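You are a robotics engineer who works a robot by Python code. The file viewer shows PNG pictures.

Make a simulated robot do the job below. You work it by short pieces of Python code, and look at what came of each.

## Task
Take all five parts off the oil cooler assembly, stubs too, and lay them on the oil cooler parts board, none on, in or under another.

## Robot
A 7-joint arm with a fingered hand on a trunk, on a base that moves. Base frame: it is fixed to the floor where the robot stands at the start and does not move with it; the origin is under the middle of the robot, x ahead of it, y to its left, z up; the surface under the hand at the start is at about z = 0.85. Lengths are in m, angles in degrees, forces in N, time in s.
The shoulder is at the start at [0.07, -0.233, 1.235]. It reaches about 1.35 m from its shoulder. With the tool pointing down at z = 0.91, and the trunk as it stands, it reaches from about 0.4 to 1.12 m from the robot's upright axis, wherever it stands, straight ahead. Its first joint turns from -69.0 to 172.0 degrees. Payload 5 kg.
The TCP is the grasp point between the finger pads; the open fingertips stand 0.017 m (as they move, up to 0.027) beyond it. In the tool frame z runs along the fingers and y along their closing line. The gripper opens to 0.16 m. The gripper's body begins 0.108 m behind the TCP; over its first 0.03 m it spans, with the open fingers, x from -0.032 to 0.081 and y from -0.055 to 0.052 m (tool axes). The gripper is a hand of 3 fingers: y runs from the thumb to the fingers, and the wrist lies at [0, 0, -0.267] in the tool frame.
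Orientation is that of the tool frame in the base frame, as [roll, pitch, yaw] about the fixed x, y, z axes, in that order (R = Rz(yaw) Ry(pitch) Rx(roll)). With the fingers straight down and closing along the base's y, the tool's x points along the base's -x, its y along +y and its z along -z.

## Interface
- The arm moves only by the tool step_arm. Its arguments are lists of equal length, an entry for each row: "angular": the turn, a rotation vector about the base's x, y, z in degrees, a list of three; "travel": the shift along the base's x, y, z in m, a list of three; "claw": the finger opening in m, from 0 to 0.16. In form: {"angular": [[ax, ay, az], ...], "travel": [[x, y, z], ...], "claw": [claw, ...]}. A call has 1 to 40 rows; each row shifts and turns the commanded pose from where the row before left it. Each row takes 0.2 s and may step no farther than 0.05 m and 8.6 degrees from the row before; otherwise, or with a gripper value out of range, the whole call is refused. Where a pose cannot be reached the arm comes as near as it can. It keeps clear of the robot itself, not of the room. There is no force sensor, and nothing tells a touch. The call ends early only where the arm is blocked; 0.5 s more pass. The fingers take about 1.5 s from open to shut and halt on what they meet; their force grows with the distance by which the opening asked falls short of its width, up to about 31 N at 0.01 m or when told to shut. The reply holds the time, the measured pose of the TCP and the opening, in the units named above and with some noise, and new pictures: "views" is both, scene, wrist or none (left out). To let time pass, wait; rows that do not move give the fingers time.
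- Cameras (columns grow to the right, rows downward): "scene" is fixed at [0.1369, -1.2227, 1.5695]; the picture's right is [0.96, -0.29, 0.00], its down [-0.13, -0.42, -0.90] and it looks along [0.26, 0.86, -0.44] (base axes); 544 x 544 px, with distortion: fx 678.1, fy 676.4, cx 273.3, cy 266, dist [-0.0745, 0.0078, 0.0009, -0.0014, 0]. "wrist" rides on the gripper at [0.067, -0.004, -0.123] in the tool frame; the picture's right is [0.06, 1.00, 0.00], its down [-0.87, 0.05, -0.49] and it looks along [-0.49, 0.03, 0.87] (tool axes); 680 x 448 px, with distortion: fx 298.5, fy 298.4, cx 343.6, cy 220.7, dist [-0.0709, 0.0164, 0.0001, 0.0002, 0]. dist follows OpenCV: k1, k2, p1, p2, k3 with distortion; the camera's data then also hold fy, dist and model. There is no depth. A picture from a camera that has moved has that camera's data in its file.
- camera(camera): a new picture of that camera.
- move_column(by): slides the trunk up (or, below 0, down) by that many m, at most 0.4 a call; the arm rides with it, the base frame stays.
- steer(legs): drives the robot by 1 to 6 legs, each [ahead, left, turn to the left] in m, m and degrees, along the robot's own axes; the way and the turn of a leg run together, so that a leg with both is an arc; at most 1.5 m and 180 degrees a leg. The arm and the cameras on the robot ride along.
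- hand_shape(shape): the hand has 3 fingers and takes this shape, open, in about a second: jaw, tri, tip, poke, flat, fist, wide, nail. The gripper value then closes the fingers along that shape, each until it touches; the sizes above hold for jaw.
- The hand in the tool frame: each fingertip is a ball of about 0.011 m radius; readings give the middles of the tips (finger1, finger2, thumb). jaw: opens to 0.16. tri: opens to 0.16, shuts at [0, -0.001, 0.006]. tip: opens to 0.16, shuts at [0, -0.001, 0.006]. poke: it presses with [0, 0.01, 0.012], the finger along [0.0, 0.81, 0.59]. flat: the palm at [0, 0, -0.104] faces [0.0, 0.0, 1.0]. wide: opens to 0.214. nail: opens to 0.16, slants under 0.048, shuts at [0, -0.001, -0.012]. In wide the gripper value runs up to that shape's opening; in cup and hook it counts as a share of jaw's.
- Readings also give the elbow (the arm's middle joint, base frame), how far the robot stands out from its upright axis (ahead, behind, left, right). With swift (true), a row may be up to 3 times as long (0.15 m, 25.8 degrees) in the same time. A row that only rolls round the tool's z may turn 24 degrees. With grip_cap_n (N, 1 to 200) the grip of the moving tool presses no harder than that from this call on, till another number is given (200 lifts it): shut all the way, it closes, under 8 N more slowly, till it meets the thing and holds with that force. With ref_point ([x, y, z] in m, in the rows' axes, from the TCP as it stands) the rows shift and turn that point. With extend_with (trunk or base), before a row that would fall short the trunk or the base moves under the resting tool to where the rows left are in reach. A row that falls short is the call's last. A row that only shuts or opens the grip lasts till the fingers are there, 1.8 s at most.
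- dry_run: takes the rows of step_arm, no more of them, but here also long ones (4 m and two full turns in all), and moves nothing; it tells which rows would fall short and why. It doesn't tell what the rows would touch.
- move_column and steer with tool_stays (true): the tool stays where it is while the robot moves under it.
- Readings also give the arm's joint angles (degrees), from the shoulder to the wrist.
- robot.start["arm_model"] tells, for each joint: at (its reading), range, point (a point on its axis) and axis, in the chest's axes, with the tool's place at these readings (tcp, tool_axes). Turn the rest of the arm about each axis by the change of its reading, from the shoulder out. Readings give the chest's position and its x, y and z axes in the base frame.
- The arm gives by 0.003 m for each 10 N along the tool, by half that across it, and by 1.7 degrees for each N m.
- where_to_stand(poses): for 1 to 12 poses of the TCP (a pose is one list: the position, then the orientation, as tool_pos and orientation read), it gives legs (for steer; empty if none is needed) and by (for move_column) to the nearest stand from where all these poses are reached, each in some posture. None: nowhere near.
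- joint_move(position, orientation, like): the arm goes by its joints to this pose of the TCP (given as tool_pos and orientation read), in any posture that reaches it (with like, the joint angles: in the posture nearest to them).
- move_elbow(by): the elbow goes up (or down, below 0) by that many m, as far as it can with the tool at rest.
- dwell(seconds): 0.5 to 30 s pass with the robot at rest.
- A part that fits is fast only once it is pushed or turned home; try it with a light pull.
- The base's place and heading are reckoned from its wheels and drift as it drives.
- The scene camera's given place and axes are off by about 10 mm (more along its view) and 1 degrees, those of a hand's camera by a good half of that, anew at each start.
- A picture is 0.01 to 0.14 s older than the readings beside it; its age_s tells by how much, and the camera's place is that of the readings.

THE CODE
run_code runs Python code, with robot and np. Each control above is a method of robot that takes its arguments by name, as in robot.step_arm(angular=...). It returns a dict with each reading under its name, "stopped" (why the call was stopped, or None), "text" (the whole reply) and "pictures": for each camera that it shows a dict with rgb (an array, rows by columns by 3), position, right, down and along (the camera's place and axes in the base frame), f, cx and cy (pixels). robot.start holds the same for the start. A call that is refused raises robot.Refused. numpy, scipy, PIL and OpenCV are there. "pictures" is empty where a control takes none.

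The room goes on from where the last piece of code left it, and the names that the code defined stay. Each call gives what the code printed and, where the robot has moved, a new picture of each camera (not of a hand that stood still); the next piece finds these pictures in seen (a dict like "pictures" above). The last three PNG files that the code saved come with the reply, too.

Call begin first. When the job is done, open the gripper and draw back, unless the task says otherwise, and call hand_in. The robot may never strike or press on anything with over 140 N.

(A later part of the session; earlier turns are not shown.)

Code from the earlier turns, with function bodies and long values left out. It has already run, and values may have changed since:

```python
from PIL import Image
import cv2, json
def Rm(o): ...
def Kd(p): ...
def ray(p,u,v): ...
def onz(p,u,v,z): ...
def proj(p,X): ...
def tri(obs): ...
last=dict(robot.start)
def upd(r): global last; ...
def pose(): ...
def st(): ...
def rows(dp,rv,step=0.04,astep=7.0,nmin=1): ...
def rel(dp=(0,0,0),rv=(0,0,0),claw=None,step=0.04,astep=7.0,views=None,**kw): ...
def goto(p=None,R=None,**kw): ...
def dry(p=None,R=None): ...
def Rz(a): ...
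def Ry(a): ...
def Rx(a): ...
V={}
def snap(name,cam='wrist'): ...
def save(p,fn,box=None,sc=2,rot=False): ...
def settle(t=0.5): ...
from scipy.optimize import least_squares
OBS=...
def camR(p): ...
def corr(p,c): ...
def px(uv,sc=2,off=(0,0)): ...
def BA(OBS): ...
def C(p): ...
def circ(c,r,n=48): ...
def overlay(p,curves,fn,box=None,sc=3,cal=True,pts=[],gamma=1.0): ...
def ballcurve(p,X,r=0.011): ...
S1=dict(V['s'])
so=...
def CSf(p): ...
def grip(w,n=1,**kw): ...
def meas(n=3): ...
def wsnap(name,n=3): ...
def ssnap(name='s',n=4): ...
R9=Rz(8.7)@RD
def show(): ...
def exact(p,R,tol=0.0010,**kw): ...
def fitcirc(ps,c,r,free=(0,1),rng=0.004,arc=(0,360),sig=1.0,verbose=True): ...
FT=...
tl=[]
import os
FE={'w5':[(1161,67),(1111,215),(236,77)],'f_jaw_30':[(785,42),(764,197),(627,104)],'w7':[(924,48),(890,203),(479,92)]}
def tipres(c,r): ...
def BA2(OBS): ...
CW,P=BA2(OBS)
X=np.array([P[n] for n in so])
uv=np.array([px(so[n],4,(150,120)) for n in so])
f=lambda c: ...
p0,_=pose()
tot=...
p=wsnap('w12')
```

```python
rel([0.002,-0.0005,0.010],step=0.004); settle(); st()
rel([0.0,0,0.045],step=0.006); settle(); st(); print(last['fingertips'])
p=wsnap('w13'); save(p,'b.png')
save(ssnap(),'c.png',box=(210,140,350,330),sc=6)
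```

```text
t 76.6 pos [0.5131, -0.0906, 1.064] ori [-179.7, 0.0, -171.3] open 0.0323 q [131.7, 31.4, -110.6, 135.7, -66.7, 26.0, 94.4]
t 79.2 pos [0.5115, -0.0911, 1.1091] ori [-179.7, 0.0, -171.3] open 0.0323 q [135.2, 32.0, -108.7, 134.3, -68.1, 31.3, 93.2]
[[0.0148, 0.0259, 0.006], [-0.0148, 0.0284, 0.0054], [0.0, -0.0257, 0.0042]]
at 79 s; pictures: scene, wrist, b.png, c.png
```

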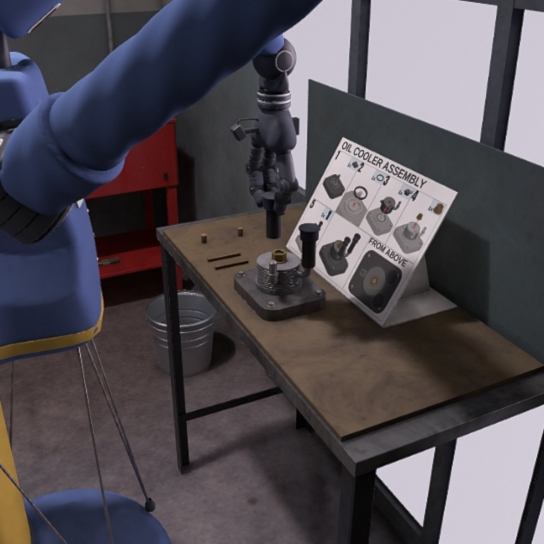

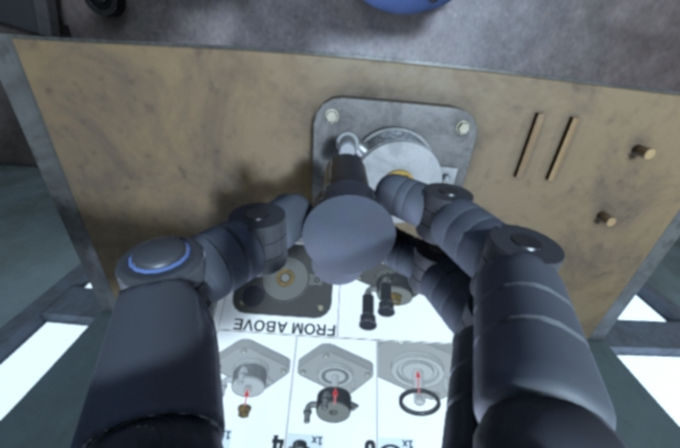

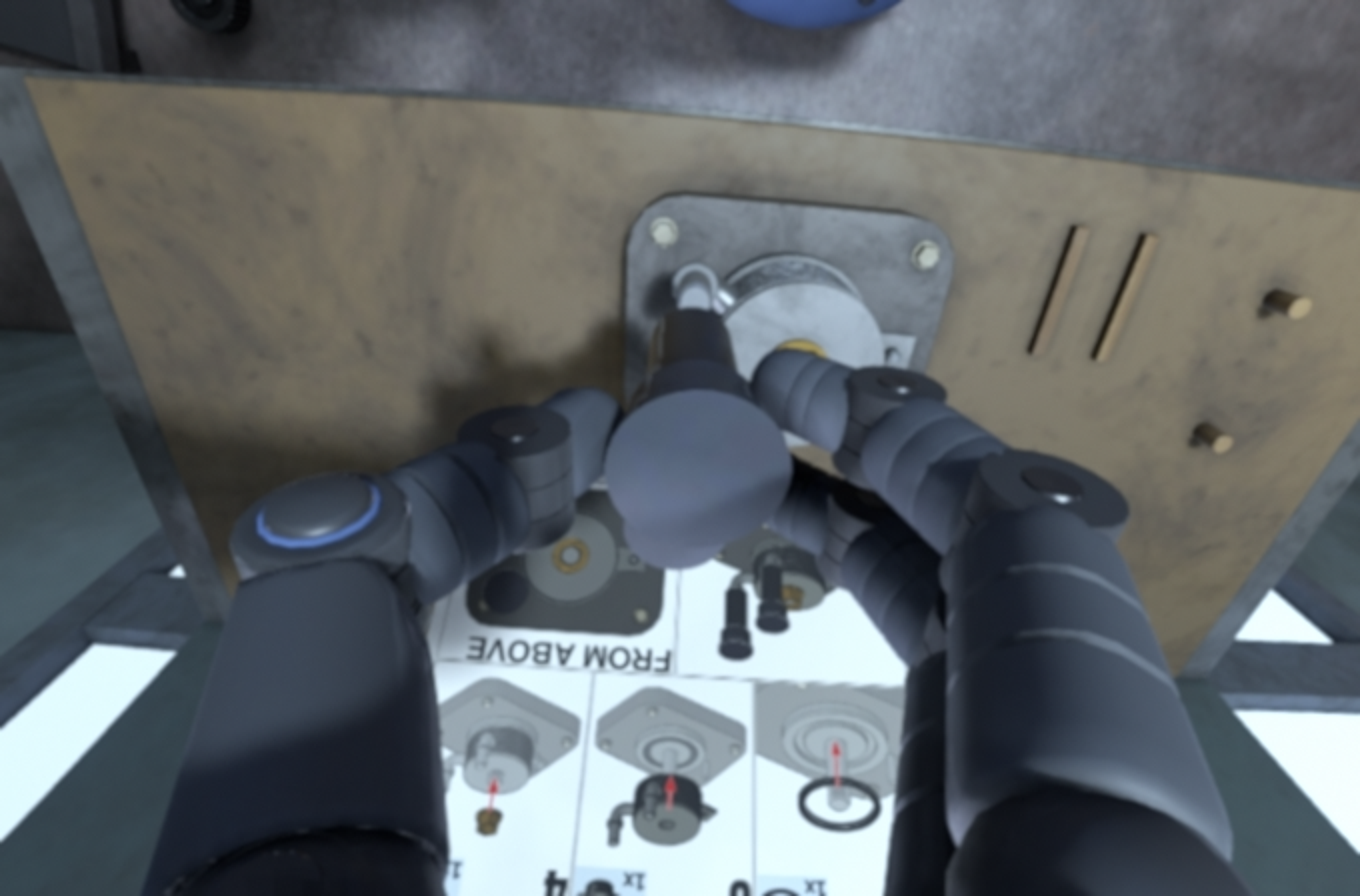

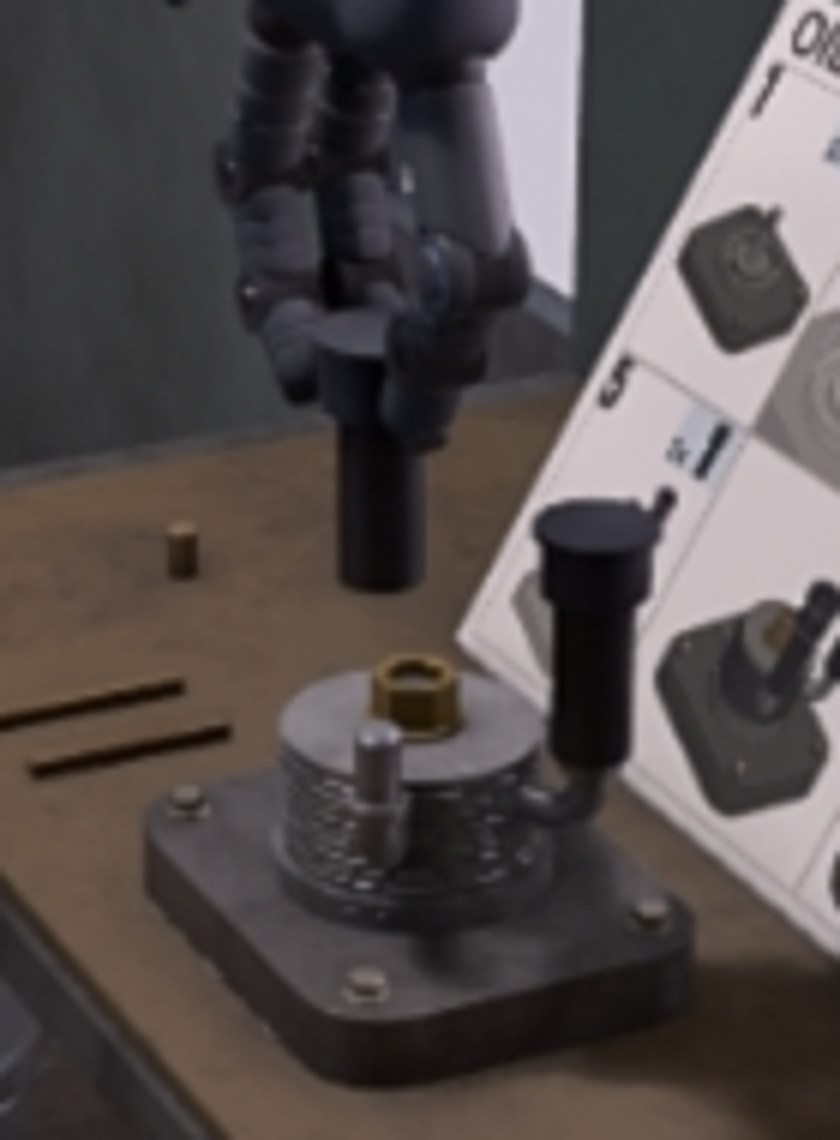

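```python
print(dry([0.52,0.30,1.11],R9))
goto([0.52,0.28,1.11],R9,step=0.025)
exact([0.57,0.285,0.995],R9,step=0.02); p=wsnap('w14')
exact([0.57,0.335,0.995],R9,step=0.02); p=wsnap('w15')
for k,fn in (('w14','a.png'),('w15','b.png')):
    overlay(V[k],[circ(P['pegF'],0.0065),circ(P['pegN'],0.0065),circ(np.r_[P['pegF'][:2],0.864],0.0065)],fn,box=(220,0,480,280),sc=4)
```

```text
every row is in reach
fingertips at the last pose, as now bent (base frame): [[0.502, 0.325, 1.103], [0.532, 0.332, 1.103], [0.525, 0.276, 1.105]]
t 91.1 pos [0.5721, 0.2848, 0.994] ori [180.0, 0.2, -171.2] open 0.0315 q [122.5, -8.1, -108.8, 101.9, -60.3, 26.4, 102.8]
t 94.0 pos [0.57, 0.3357, 0.9953] ori [-179.8, -0.3, -171.3] open 0.0314 q [122.1, -12.9, -108.2, 95.8, -61.1, 28.5, 102.3]
at 94 s; pictures: scene, wrist, a.png, b.png
```

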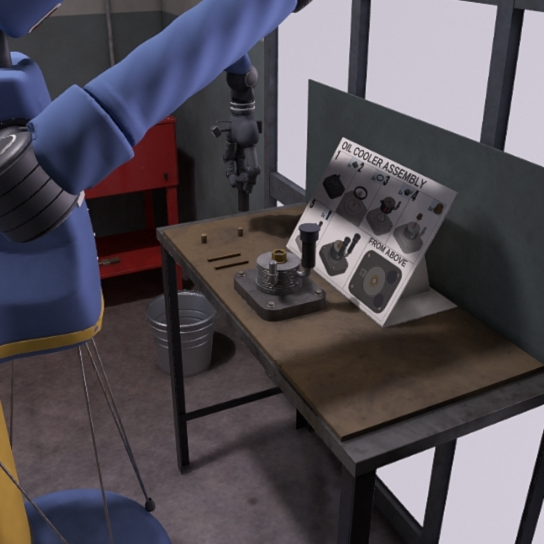

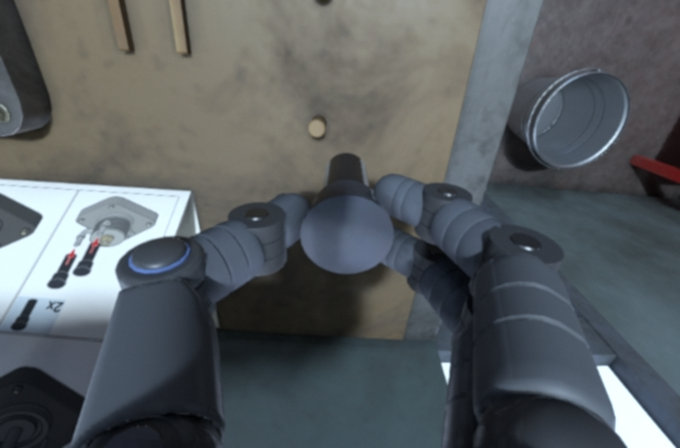

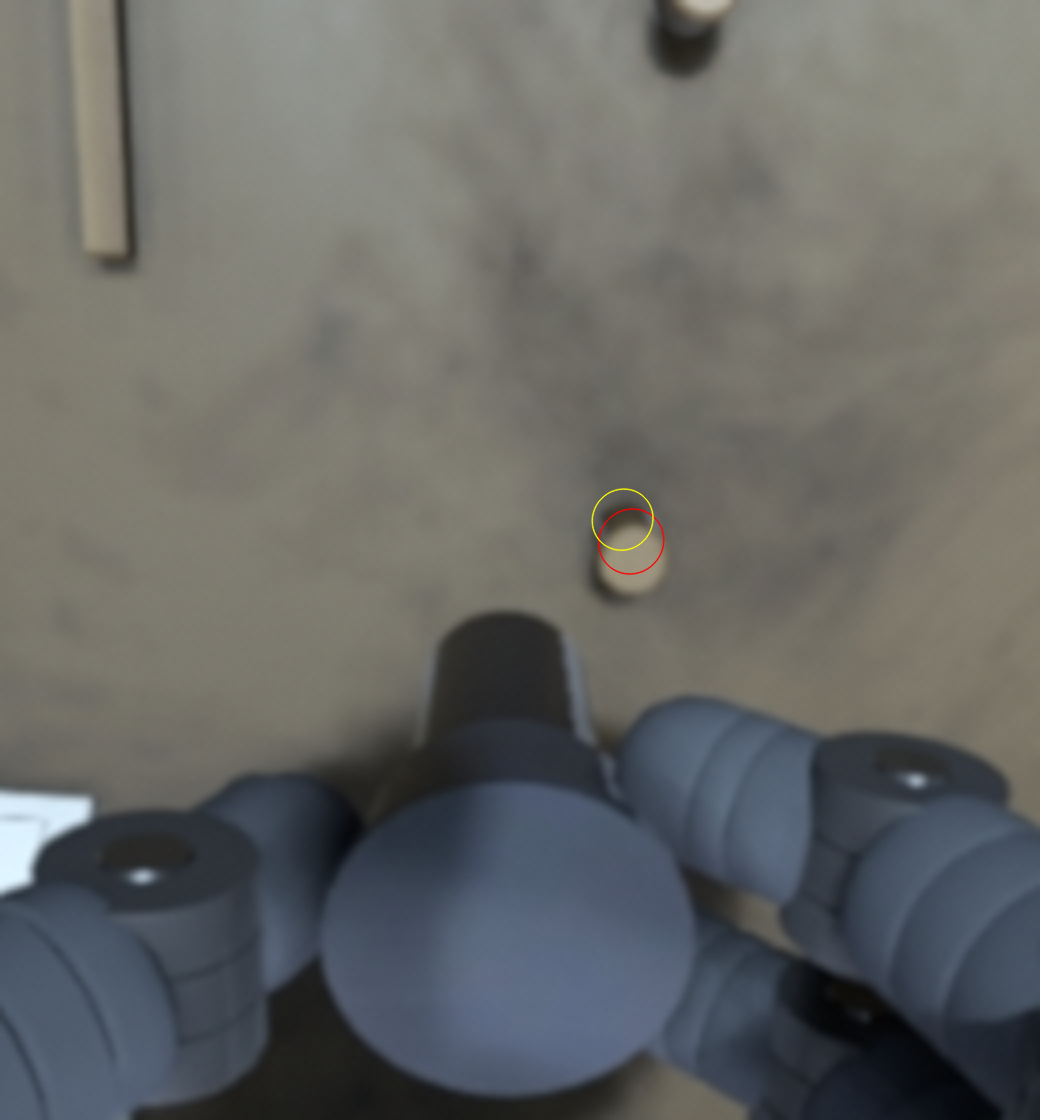

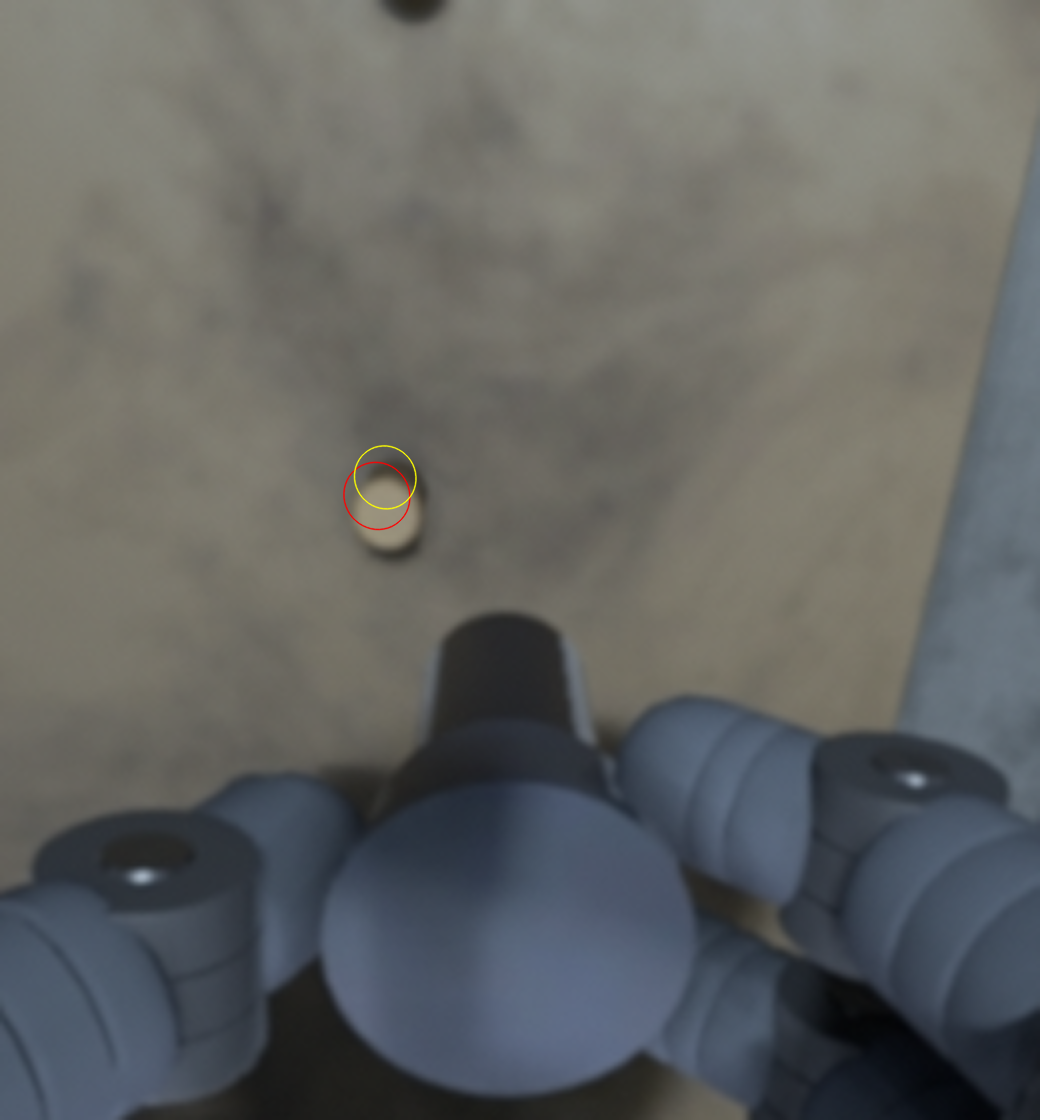

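```python
o=[(C(V['w14']),*px((631,559),4,(220,0))),(C(V['w15']),*px((387,514),4,(220,0)))]
print(tri(o)); 
for z in (0.880,0.884): print([onz(*a,z) for a in o])
def toolpt(p,u,v,zt):
    q=C(p);tp,tR=p['tool'];o,r=ray(q,u,v);o=tR.T@(o-tp);r=tR.T@r;return o+r*(zt-o[2])/r[2]
for k in ('w12','w14','w15'):
    print(k,toolpt(V[k],*px((503,612),4,(220,0)),0.075), toolpt(V[k],*px((440,650),4,(220,0)),0.075),toolpt(V[k],*px((573,650),4,(220,0)),0.075))
    tp,tR=V[k]['tool']; c=fitcirc(V[k],tp+[0,0,0.011],0.022,free=(0,1,2)); print(tR.T@(c[:3]-tp))
```

```text
(array([0.5536, 0.31  , 0.8751]), [array([ 0. , -0.2]), array([-0. ,  0.2])])
[array([0.5526, 0.3092, 0.88  ]), array([0.5523, 0.3102, 0.88  ])]
[array([0.5517, 0.3085, 0.884 ]), array([0.5513, 0.3103, 0.884 ])]
w12 [0.0126 0.0007 0.075 ] [ 0.0048 -0.0099  0.075 ] [0.0067 0.0137 0.075 ]
circle [ 0.5099 -0.085   1.0649  0.022 ] 0.534
[-0.0018  0.0031 -0.0116]
w14 [0.0145 0.0009 0.075 ] [ 0.0068 -0.0097  0.075 ] [0.0086 0.0138 0.075 ]
circle [0.572  0.2872 1.0051 0.022 ] 0.509
[-0.0003  0.0024 -0.0111]
w15 [0.0146 0.0015 0.075 ] [ 0.0069 -0.0091  0.075 ] [0.0087 0.0143 0.075 ]
circle [0.5699 0.3385 1.0053 0.022 ] 0.49
[-0.0003  0.0028 -0.01  ]
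at 94 s; pictures: none, as the robot has not moved
```

```python
PEGF=np.array([0.5522,0.3096,0.882])
off=np.array([0.0015,0.002,0.075])
tgt=PEGF+[0,0,0.012]-R9@off
exact(tgt,R9,step=0.01)
p=wsnap('w16');tp,tR=p['tool'];b=tp+tR@off;print(b)
overlay(p,[circ(PEGF,0.007),circ(b,0.013),circ(np.r_[PEGF[:2],0.862],0.007)],'a.png',box=(290,110,400,220),sc=9,gamma=0.7)
overlay(p,[],'b.png',box=(290,110,400,220),sc=9,gamma=0.7)
q=ssnap(); overlay(q,[],'c.png',box=(190,170,280,260),sc=10,cal=False,gamma=0.7)
```

```text
t 97.8 pos [0.5541, 0.3076, 0.9692] ori [-180.0, 0.1, -171.3] open 0.0314 q [120.7, -10.8, -108.9, 101.2, -59.7, 24.5, 104.9]
[0.5524 0.3094 0.8942]
at 98 s; pictures: scene, wrist, a.png, b.png, c.png
```

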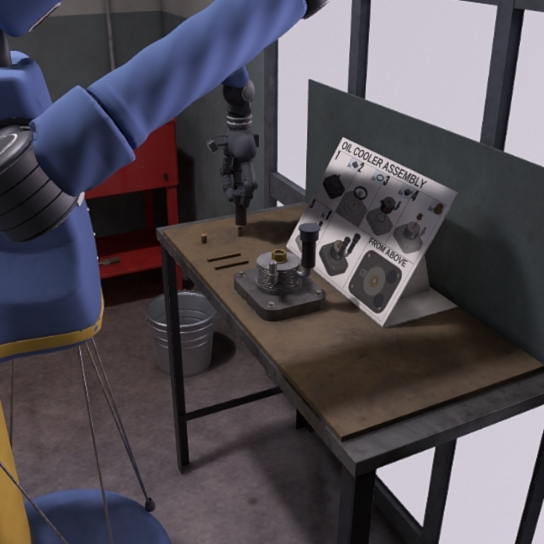

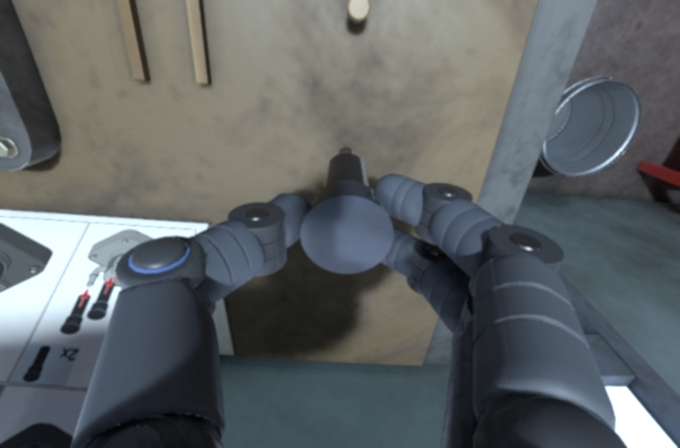

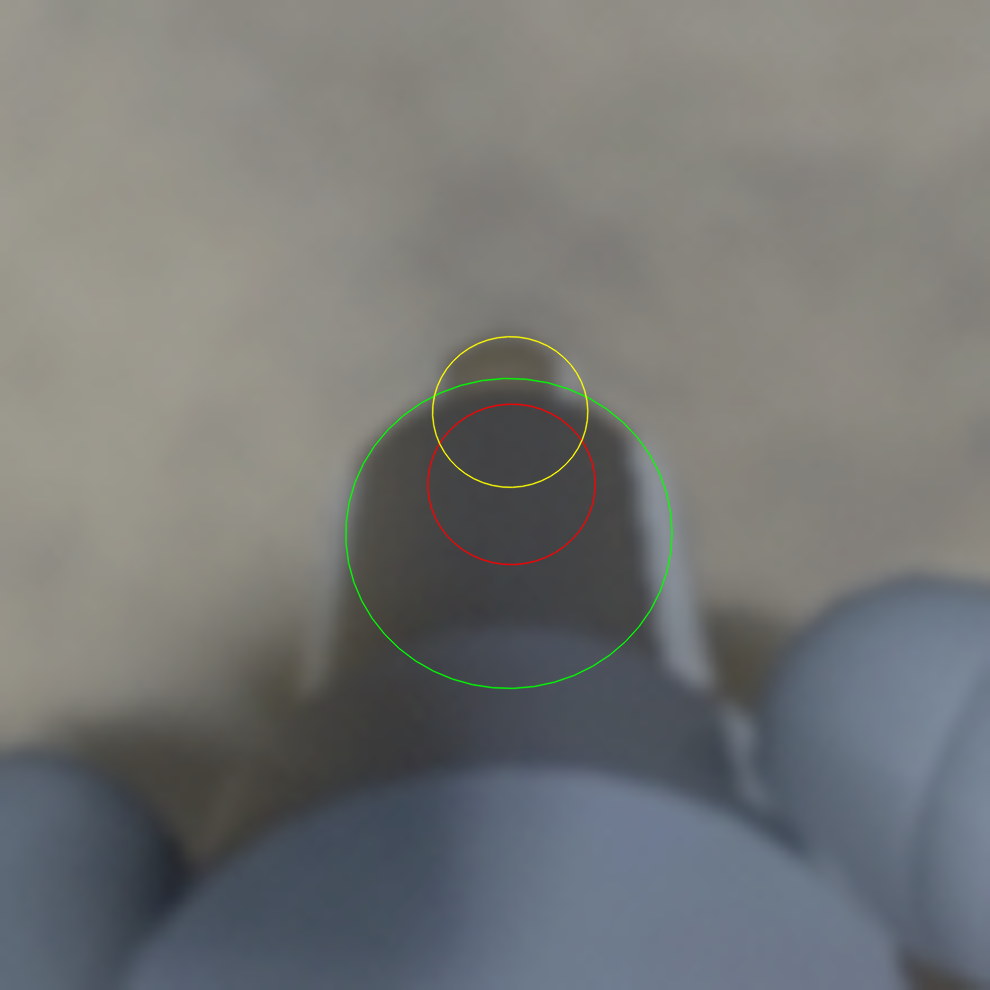

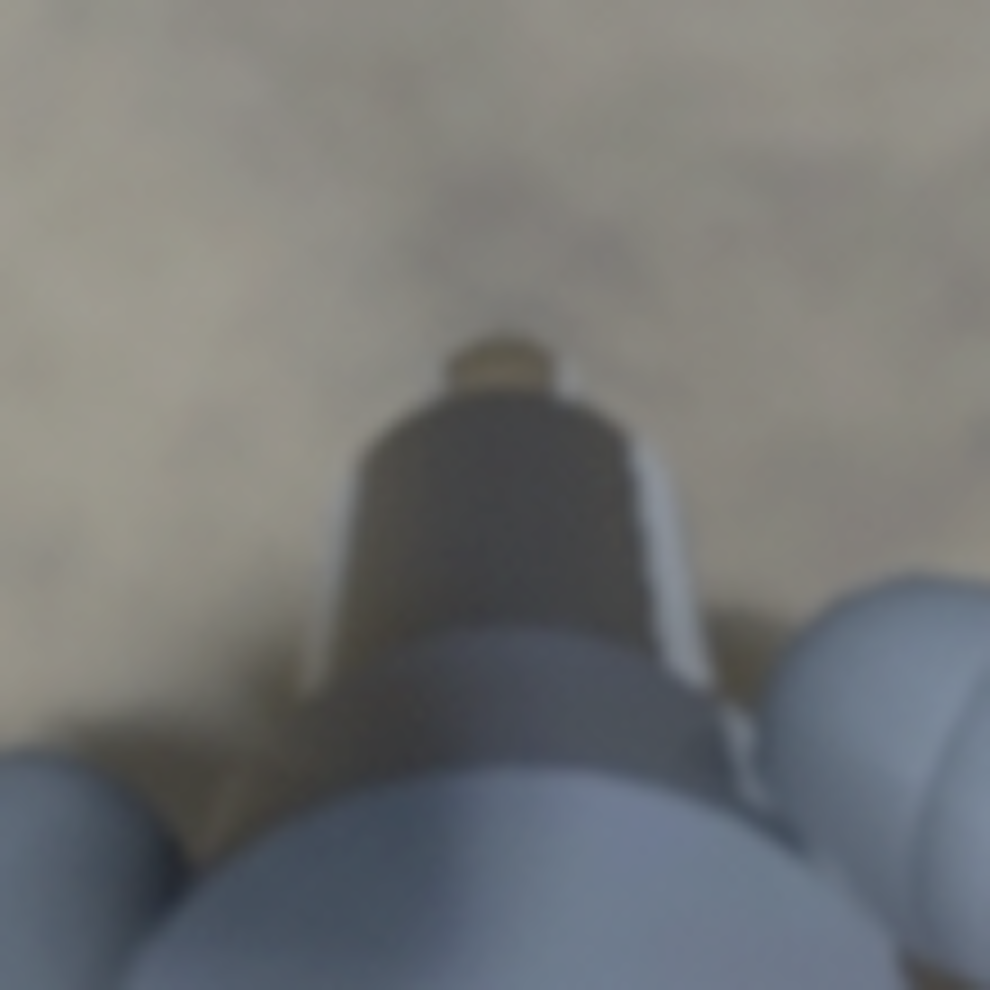

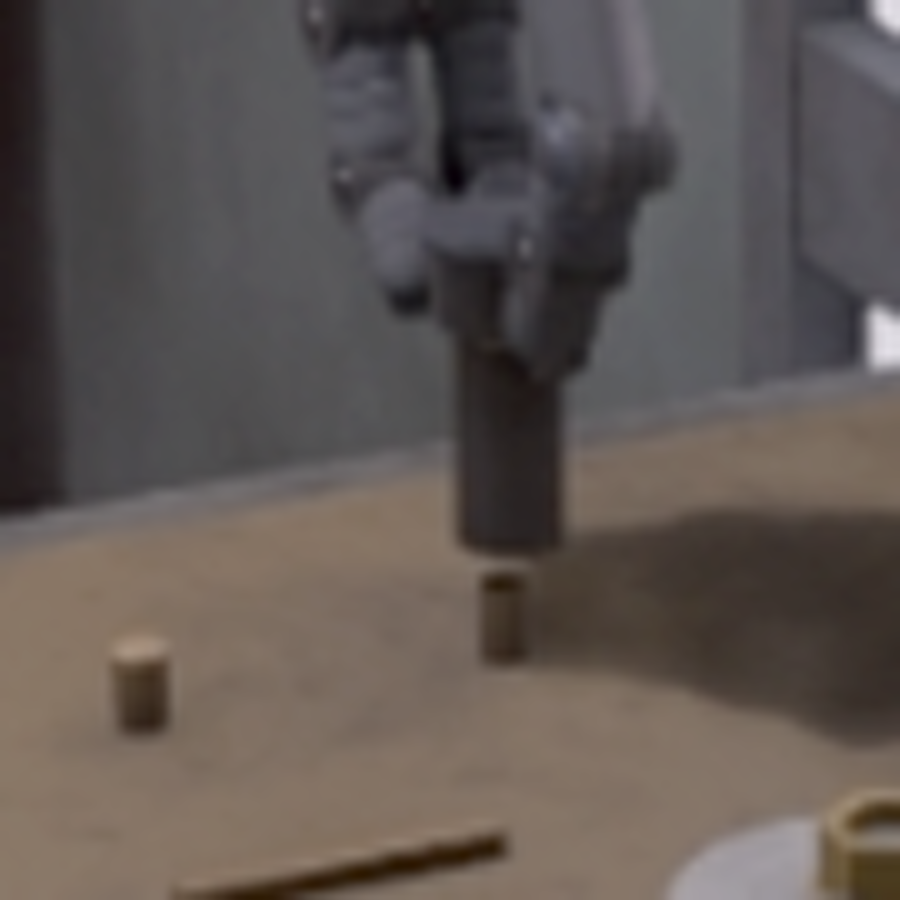

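```python
exact(tgt+[-0.0011,0,-0.006],R9,step=0.003,tol=0.0008)
tl=[]
for i in range(3):
    rel([0,0,-0.006],step=0.002); settle(); st()
    q=ssnap(n=2); tl.append(cv2.resize((255*(q['rgb'][180:250,220:262]/255.)**0.7).astype(np.uint8),None,fx=10,fy=10,interpolation=cv2.INTER_CUBIC))
    p=wsnap('t',1);tp,tR=p['tool']; c=fitcirc(p,tp+[0,0,0.011],0.022,free=(0,1,2),verbose=False); d=tR.T@(c[:3]-tp); print(d)
    if d[2]<-0.0135: break
Image.fromarray(np.hstack(tl)).save('a.png')
```

```text
t 100.3 pos [0.5528, 0.3082, 0.9635] ori [-180.0, 0.1, -171.3] open 0.0314 q [120.2, -11.0, -109.1, 101.2, -59.6, 24.0, 104.9]
t 101.8 pos [0.554, 0.3085, 0.9573] ori [-180.0, 0.1, -171.3] open 0.0321 q [119.8, -11.1, -109.3, 101.1, -59.6, 23.6, 104.9]
[-0.0003  0.0029 -0.011 ]
t 103.3 pos [0.5545, 0.3084, 0.9508] ori [-180.0, 0.0, -171.3] open 0.0321 q [119.3, -11.2, -109.7, 101.1, -59.5, 23.2, 104.8]
[-0.0021  0.0021 -0.0099]
t 104.8 pos [0.5539, 0.3081, 0.9439] ori [179.9, 0.0, -171.3] open 0.0321 q [118.8, -11.4, -109.9, 101.2, -59.4, 22.6, 105.0]
[-0.0009  0.0016 -0.0112]
at 105 s; pictures: scene, wrist, a.png
```

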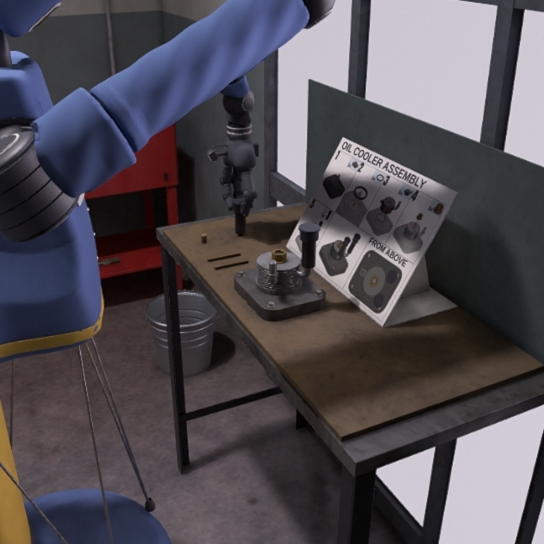

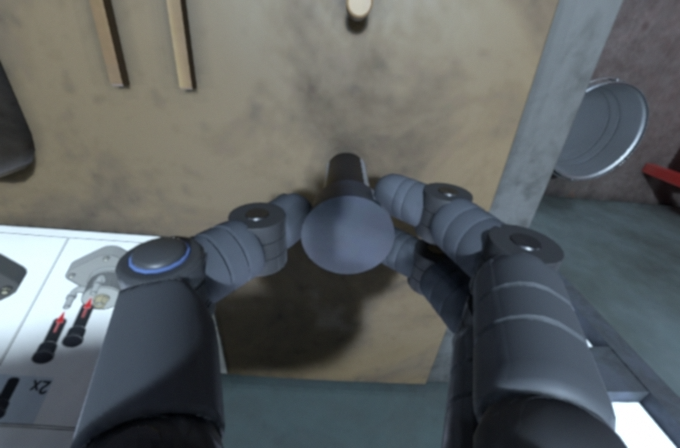

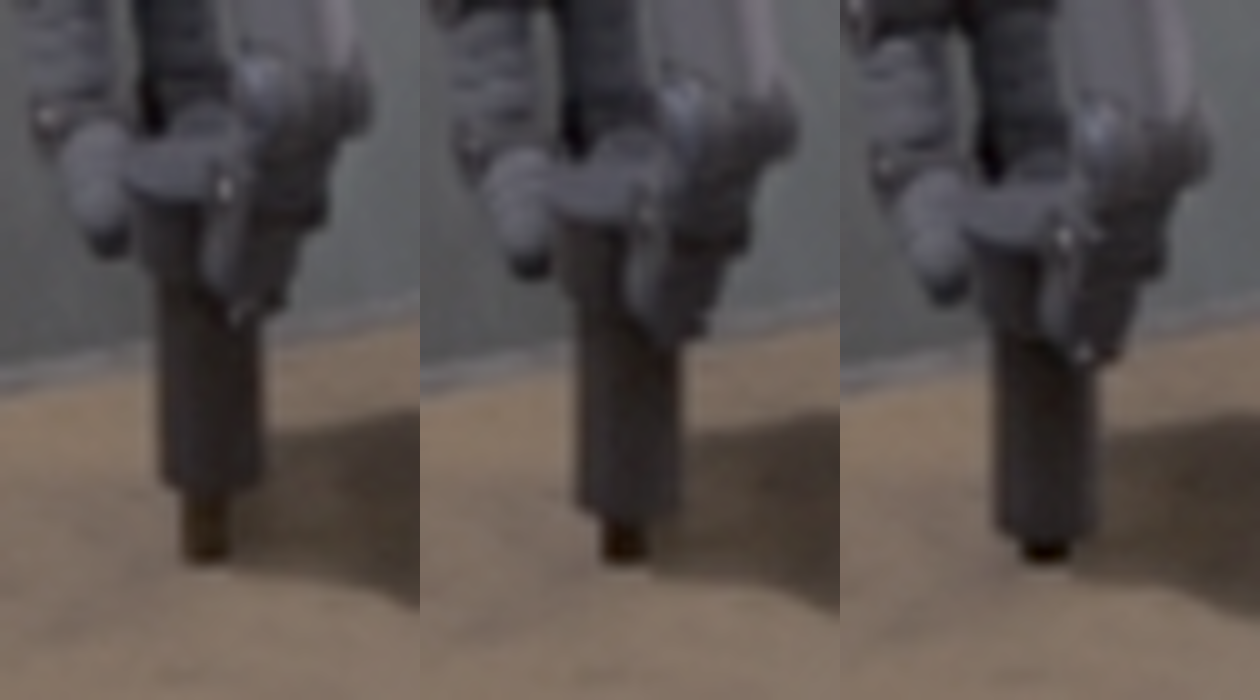

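```python
rel([0,0,-0.0075],step=0.002); settle(); st()
def scrop(box,sc=10,g=0.7,n=3):
    q=ssnap(n=n); return cv2.resize((255*(q['rgb'][box[1]:box[3],box[0]:box[2]]/255.)**g).astype(np.uint8),None,fx=sc,fy=sc,interpolation=cv2.INTER_CUBIC)
tl=[scrop((220,180,262,250))]
grip(0.036); grip(0.075); settle(); st()
tl.append(scrop((220,180,262,250)))
rel([0,0,0.06],step=0.015); settle(); st()
tl.append(scrop((220,180,262,250)))
Image.fromarray(np.hstack(tl)).save('a.png')
p=wsnap('w17'); fitcirc(p,[0.5525,0.310,0.946],0.022,free=(0,1,2))
```

```text
t 106.6 pos [0.5536, 0.3085, 0.9373] ori [179.9, 0.0, -171.3] open 0.0321 q [118.2, -11.6, -110.3, 101.0, -59.2, 22.1, 104.9]
t 108.5 pos [0.5536, 0.3086, 0.9373] ori [179.9, -0.1, -171.3] open 0.0755 q [118.1, -11.6, -110.2, 100.9, -59.2, 22.1, 104.9]
t 110.2 pos [0.5552, 0.3095, 0.9961] ori [-179.9, -0.1, -171.3] open 0.0755 q [122.0, -10.2, -107.3, 100.6, -61.1, 26.6, 104.1]
circle [0.5526 0.3097 0.947  0.022 ] 0.337
at 110 s; pictures: scene, wrist, a.png
```

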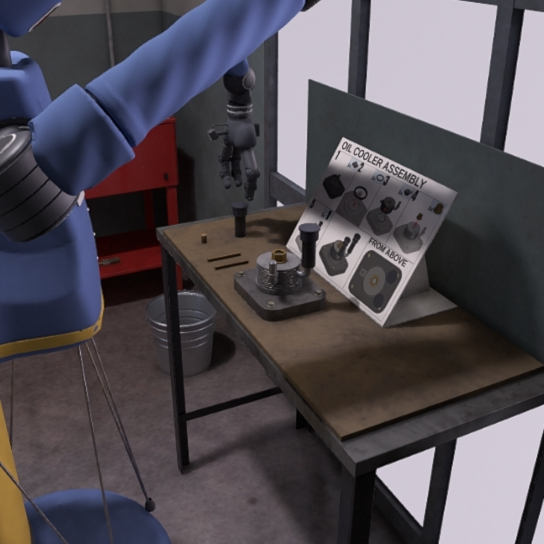

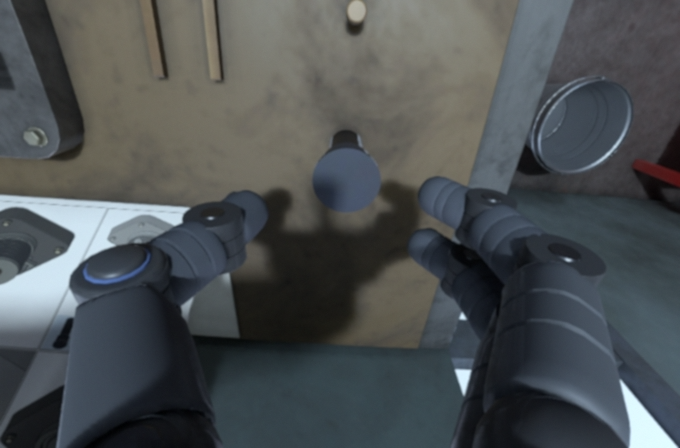

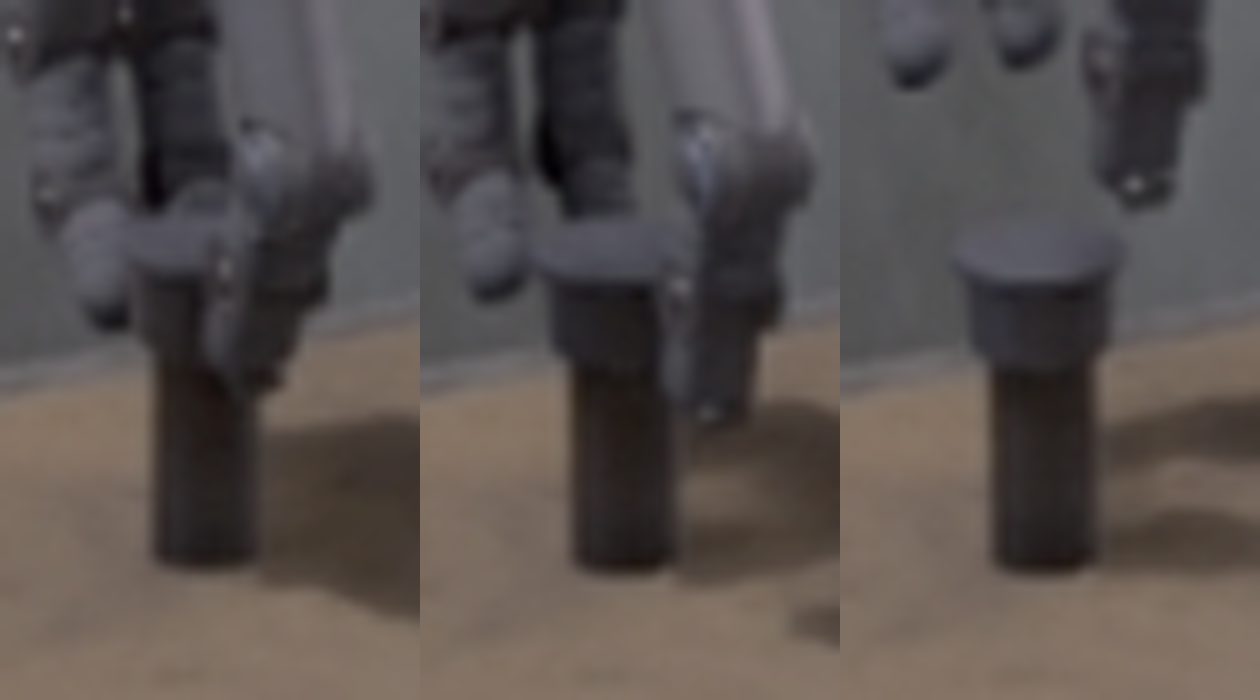

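```python
exact([0.456,0.292,0.99],R9,step=0.02); p=wsnap('w18')
c=fitcirc(p,[0.4535,0.2935,0.882],0.007,free=(0,1),rng=0.005)
overlay(p,[circ(c[:3],c[3])],'a.png',box=(290,90,400,200),sc=8)
PEGN=c[:3]
rel([0,0,0.12],step=0.03)
goto([0.575,-0.078,1.11],R9,step=0.03)
exact([0.5905,-0.079,1.075],R9,step=0.02); p=wsnap('w19')
c=fitcirc(p,[0.5905,-0.0778,1.04],0.022,free=(0,1,2)); c=fitcirc(p,[0.5905,-0.0778,1.0395],0.022,free=(0,1))
overlay(p,[circ(c[:3],c[3])],'b.png',sc=2)
```

```text
t 113.3 pos [0.4566, 0.2914, 0.9902] ori [180.0, 0.0, -171.4] open 0.0754 q [122.3, -10.0, -102.1, 111.9, -61.2, 22.8, 115.6]
circle [0.453 0.295 0.882 0.007] 0.43
t 120.8 pos [0.5901, -0.079, 1.0743] ori [-179.8, 0.2, -171.2] open 0.0754 q [130.4, 29.4, -112.7, 125.5, -68.6, 26.9, 85.4]
circle [ 0.5908 -0.0782  1.0371  0.022 ] 0.453
circle [ 0.5897 -0.0784  1.0395  0.022 ] 0.441
at 121 s; pictures: scene, wrist, a.png, b.png
```

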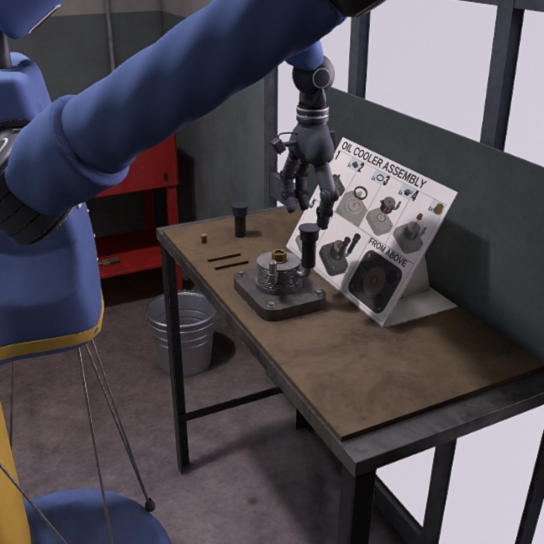

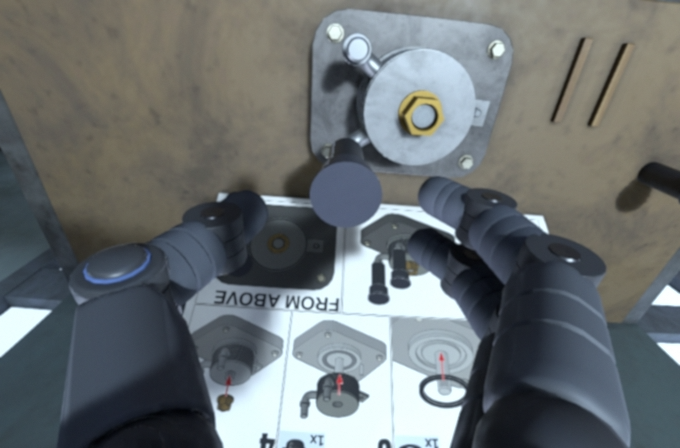

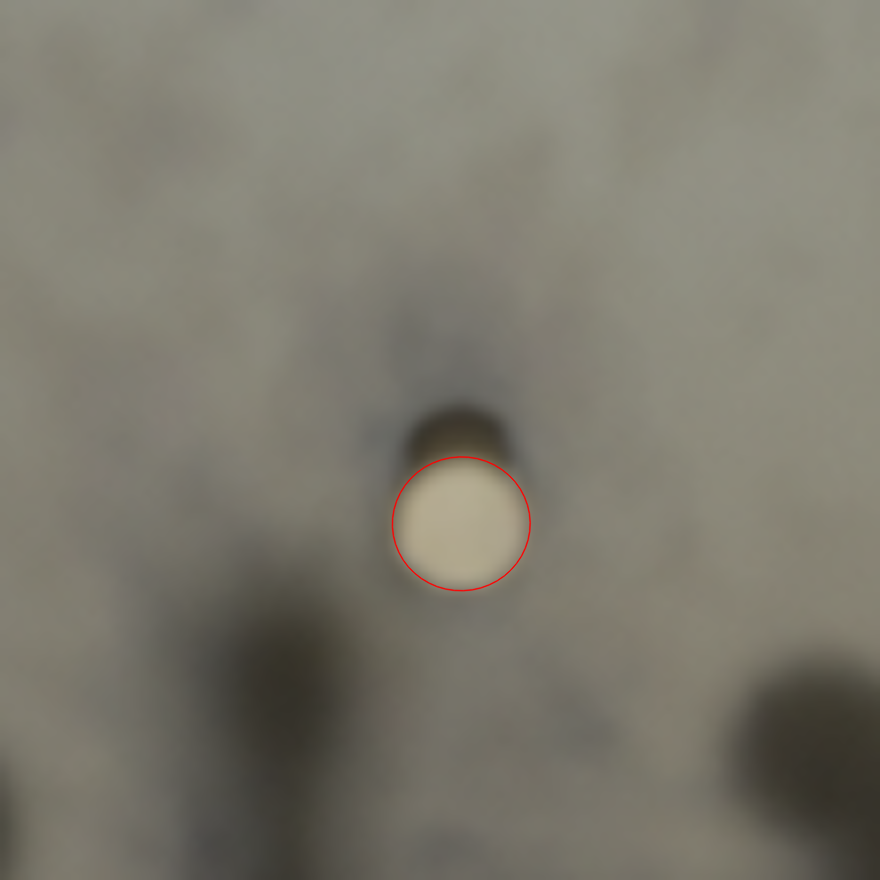

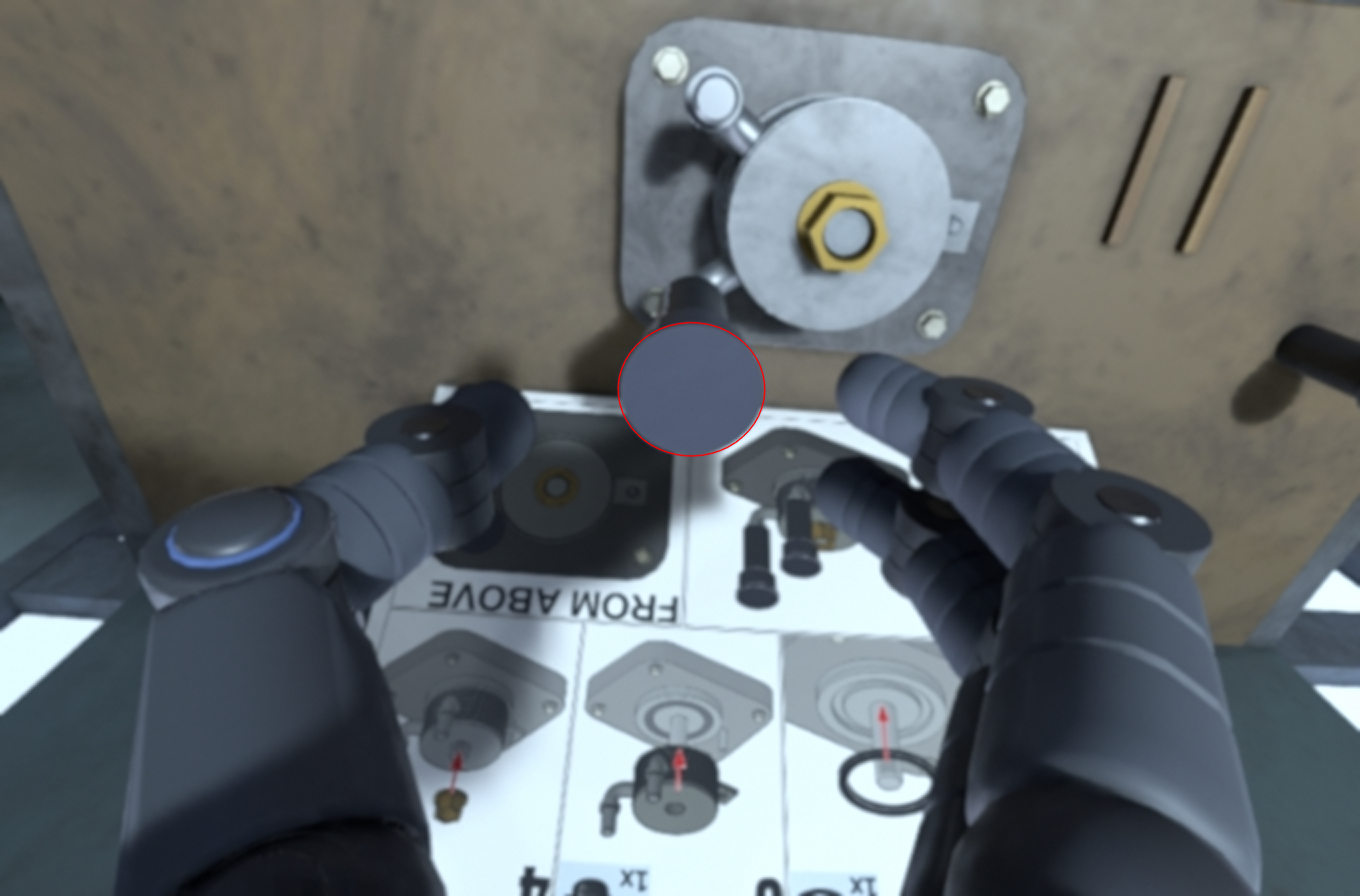

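```python
exact([0.5902,-0.0798,1.028],R9,step=0.012)
p=wsnap('w20'); c=fitcirc(p,[0.5905,-0.0778,1.04],0.022,free=(0,1,2))
grip(0.04,grip_cap_n=200)
grip(0.026); settle(); st(); print(last['fingertips'])
p0,_=pose(); tot=0
for i in range(5):
    rel([0,0,0.005],step=0.003); tot+=0.005; settle()
    print(round(tot,4),np.array(last['tool_pos'])-p0,last['orientation'],last['opening'],last['fingertips'])
    if tot-(last['tool_pos'][2]-p0[2])>0.007: break
p=wsnap('w21'); save(p,'b.png')
save(ssnap(),'c.png',box=(210,160,350,330),sc=6)
```

```text
t 127.7 pos [0.5892, -0.0801, 1.0276] ori [179.9, 0.1, -171.5] open 0.0754 q [126.5, 29.2, -114.2, 126.7, -67.1, 21.8, 86.7]
circle [ 0.5916 -0.0772  1.0389  0.022 ] 0.466
t 130.6 pos [0.5904, -0.0805, 1.0278] ori [179.8, 0.1, -171.5] open 0.0332 q [126.4, 29.3, -114.2, 126.7, -67.1, 21.8, 86.6]
[[0.0147, 0.0251, 0.0044], [-0.015, 0.0281, 0.0063], [-0.0002, -0.0257, 0.0042]]
0.005 [0.0008 0.0003 0.0016] [179.8, 0.0, -171.5] 0.0316 [[0.0148, 0.025, 0.0057], [-0.015, 0.0281, 0.0063], [-0.0002, -0.0257, 0.0042]]
0.01 [-0.0009 -0.0007  0.0085] [179.7, 0.1, -171.5] 0.0314 [[0.0148, 0.025, 0.0057], [-0.015, 0.0281, 0.0063], [-0.0002, -0.0257, 0.0042]]
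0.015 [-0.0002 -0.0005  0.0147] [179.8, 0.1, -171.5] 0.0314 [[0.0148, 0.025, 0.0057], [-0.015, 0.0281, 0.0063], [-0.0002, -0.0257, 0.0042]]
0.02 [-0.0007 -0.0014  0.0201] [179.8, 0.1, -171.5] 0.0314 [[0.0148, 0.025, 0.0057], [-0.015, 0.0281, 0.0063], [-0.0002, -0.0257, 0.0042]]
0.025 [-0.0007  0.0001  0.0247] [179.9, 0.1, -171.5] 0.0314 [[0.0148, 0.025, 0.0057], [-0.015, 0.0281, 0.0063], [-0.0002, -0.0257, 0.0042]]
at 137 s; pictures: scene, wrist, b.png, c.png
```

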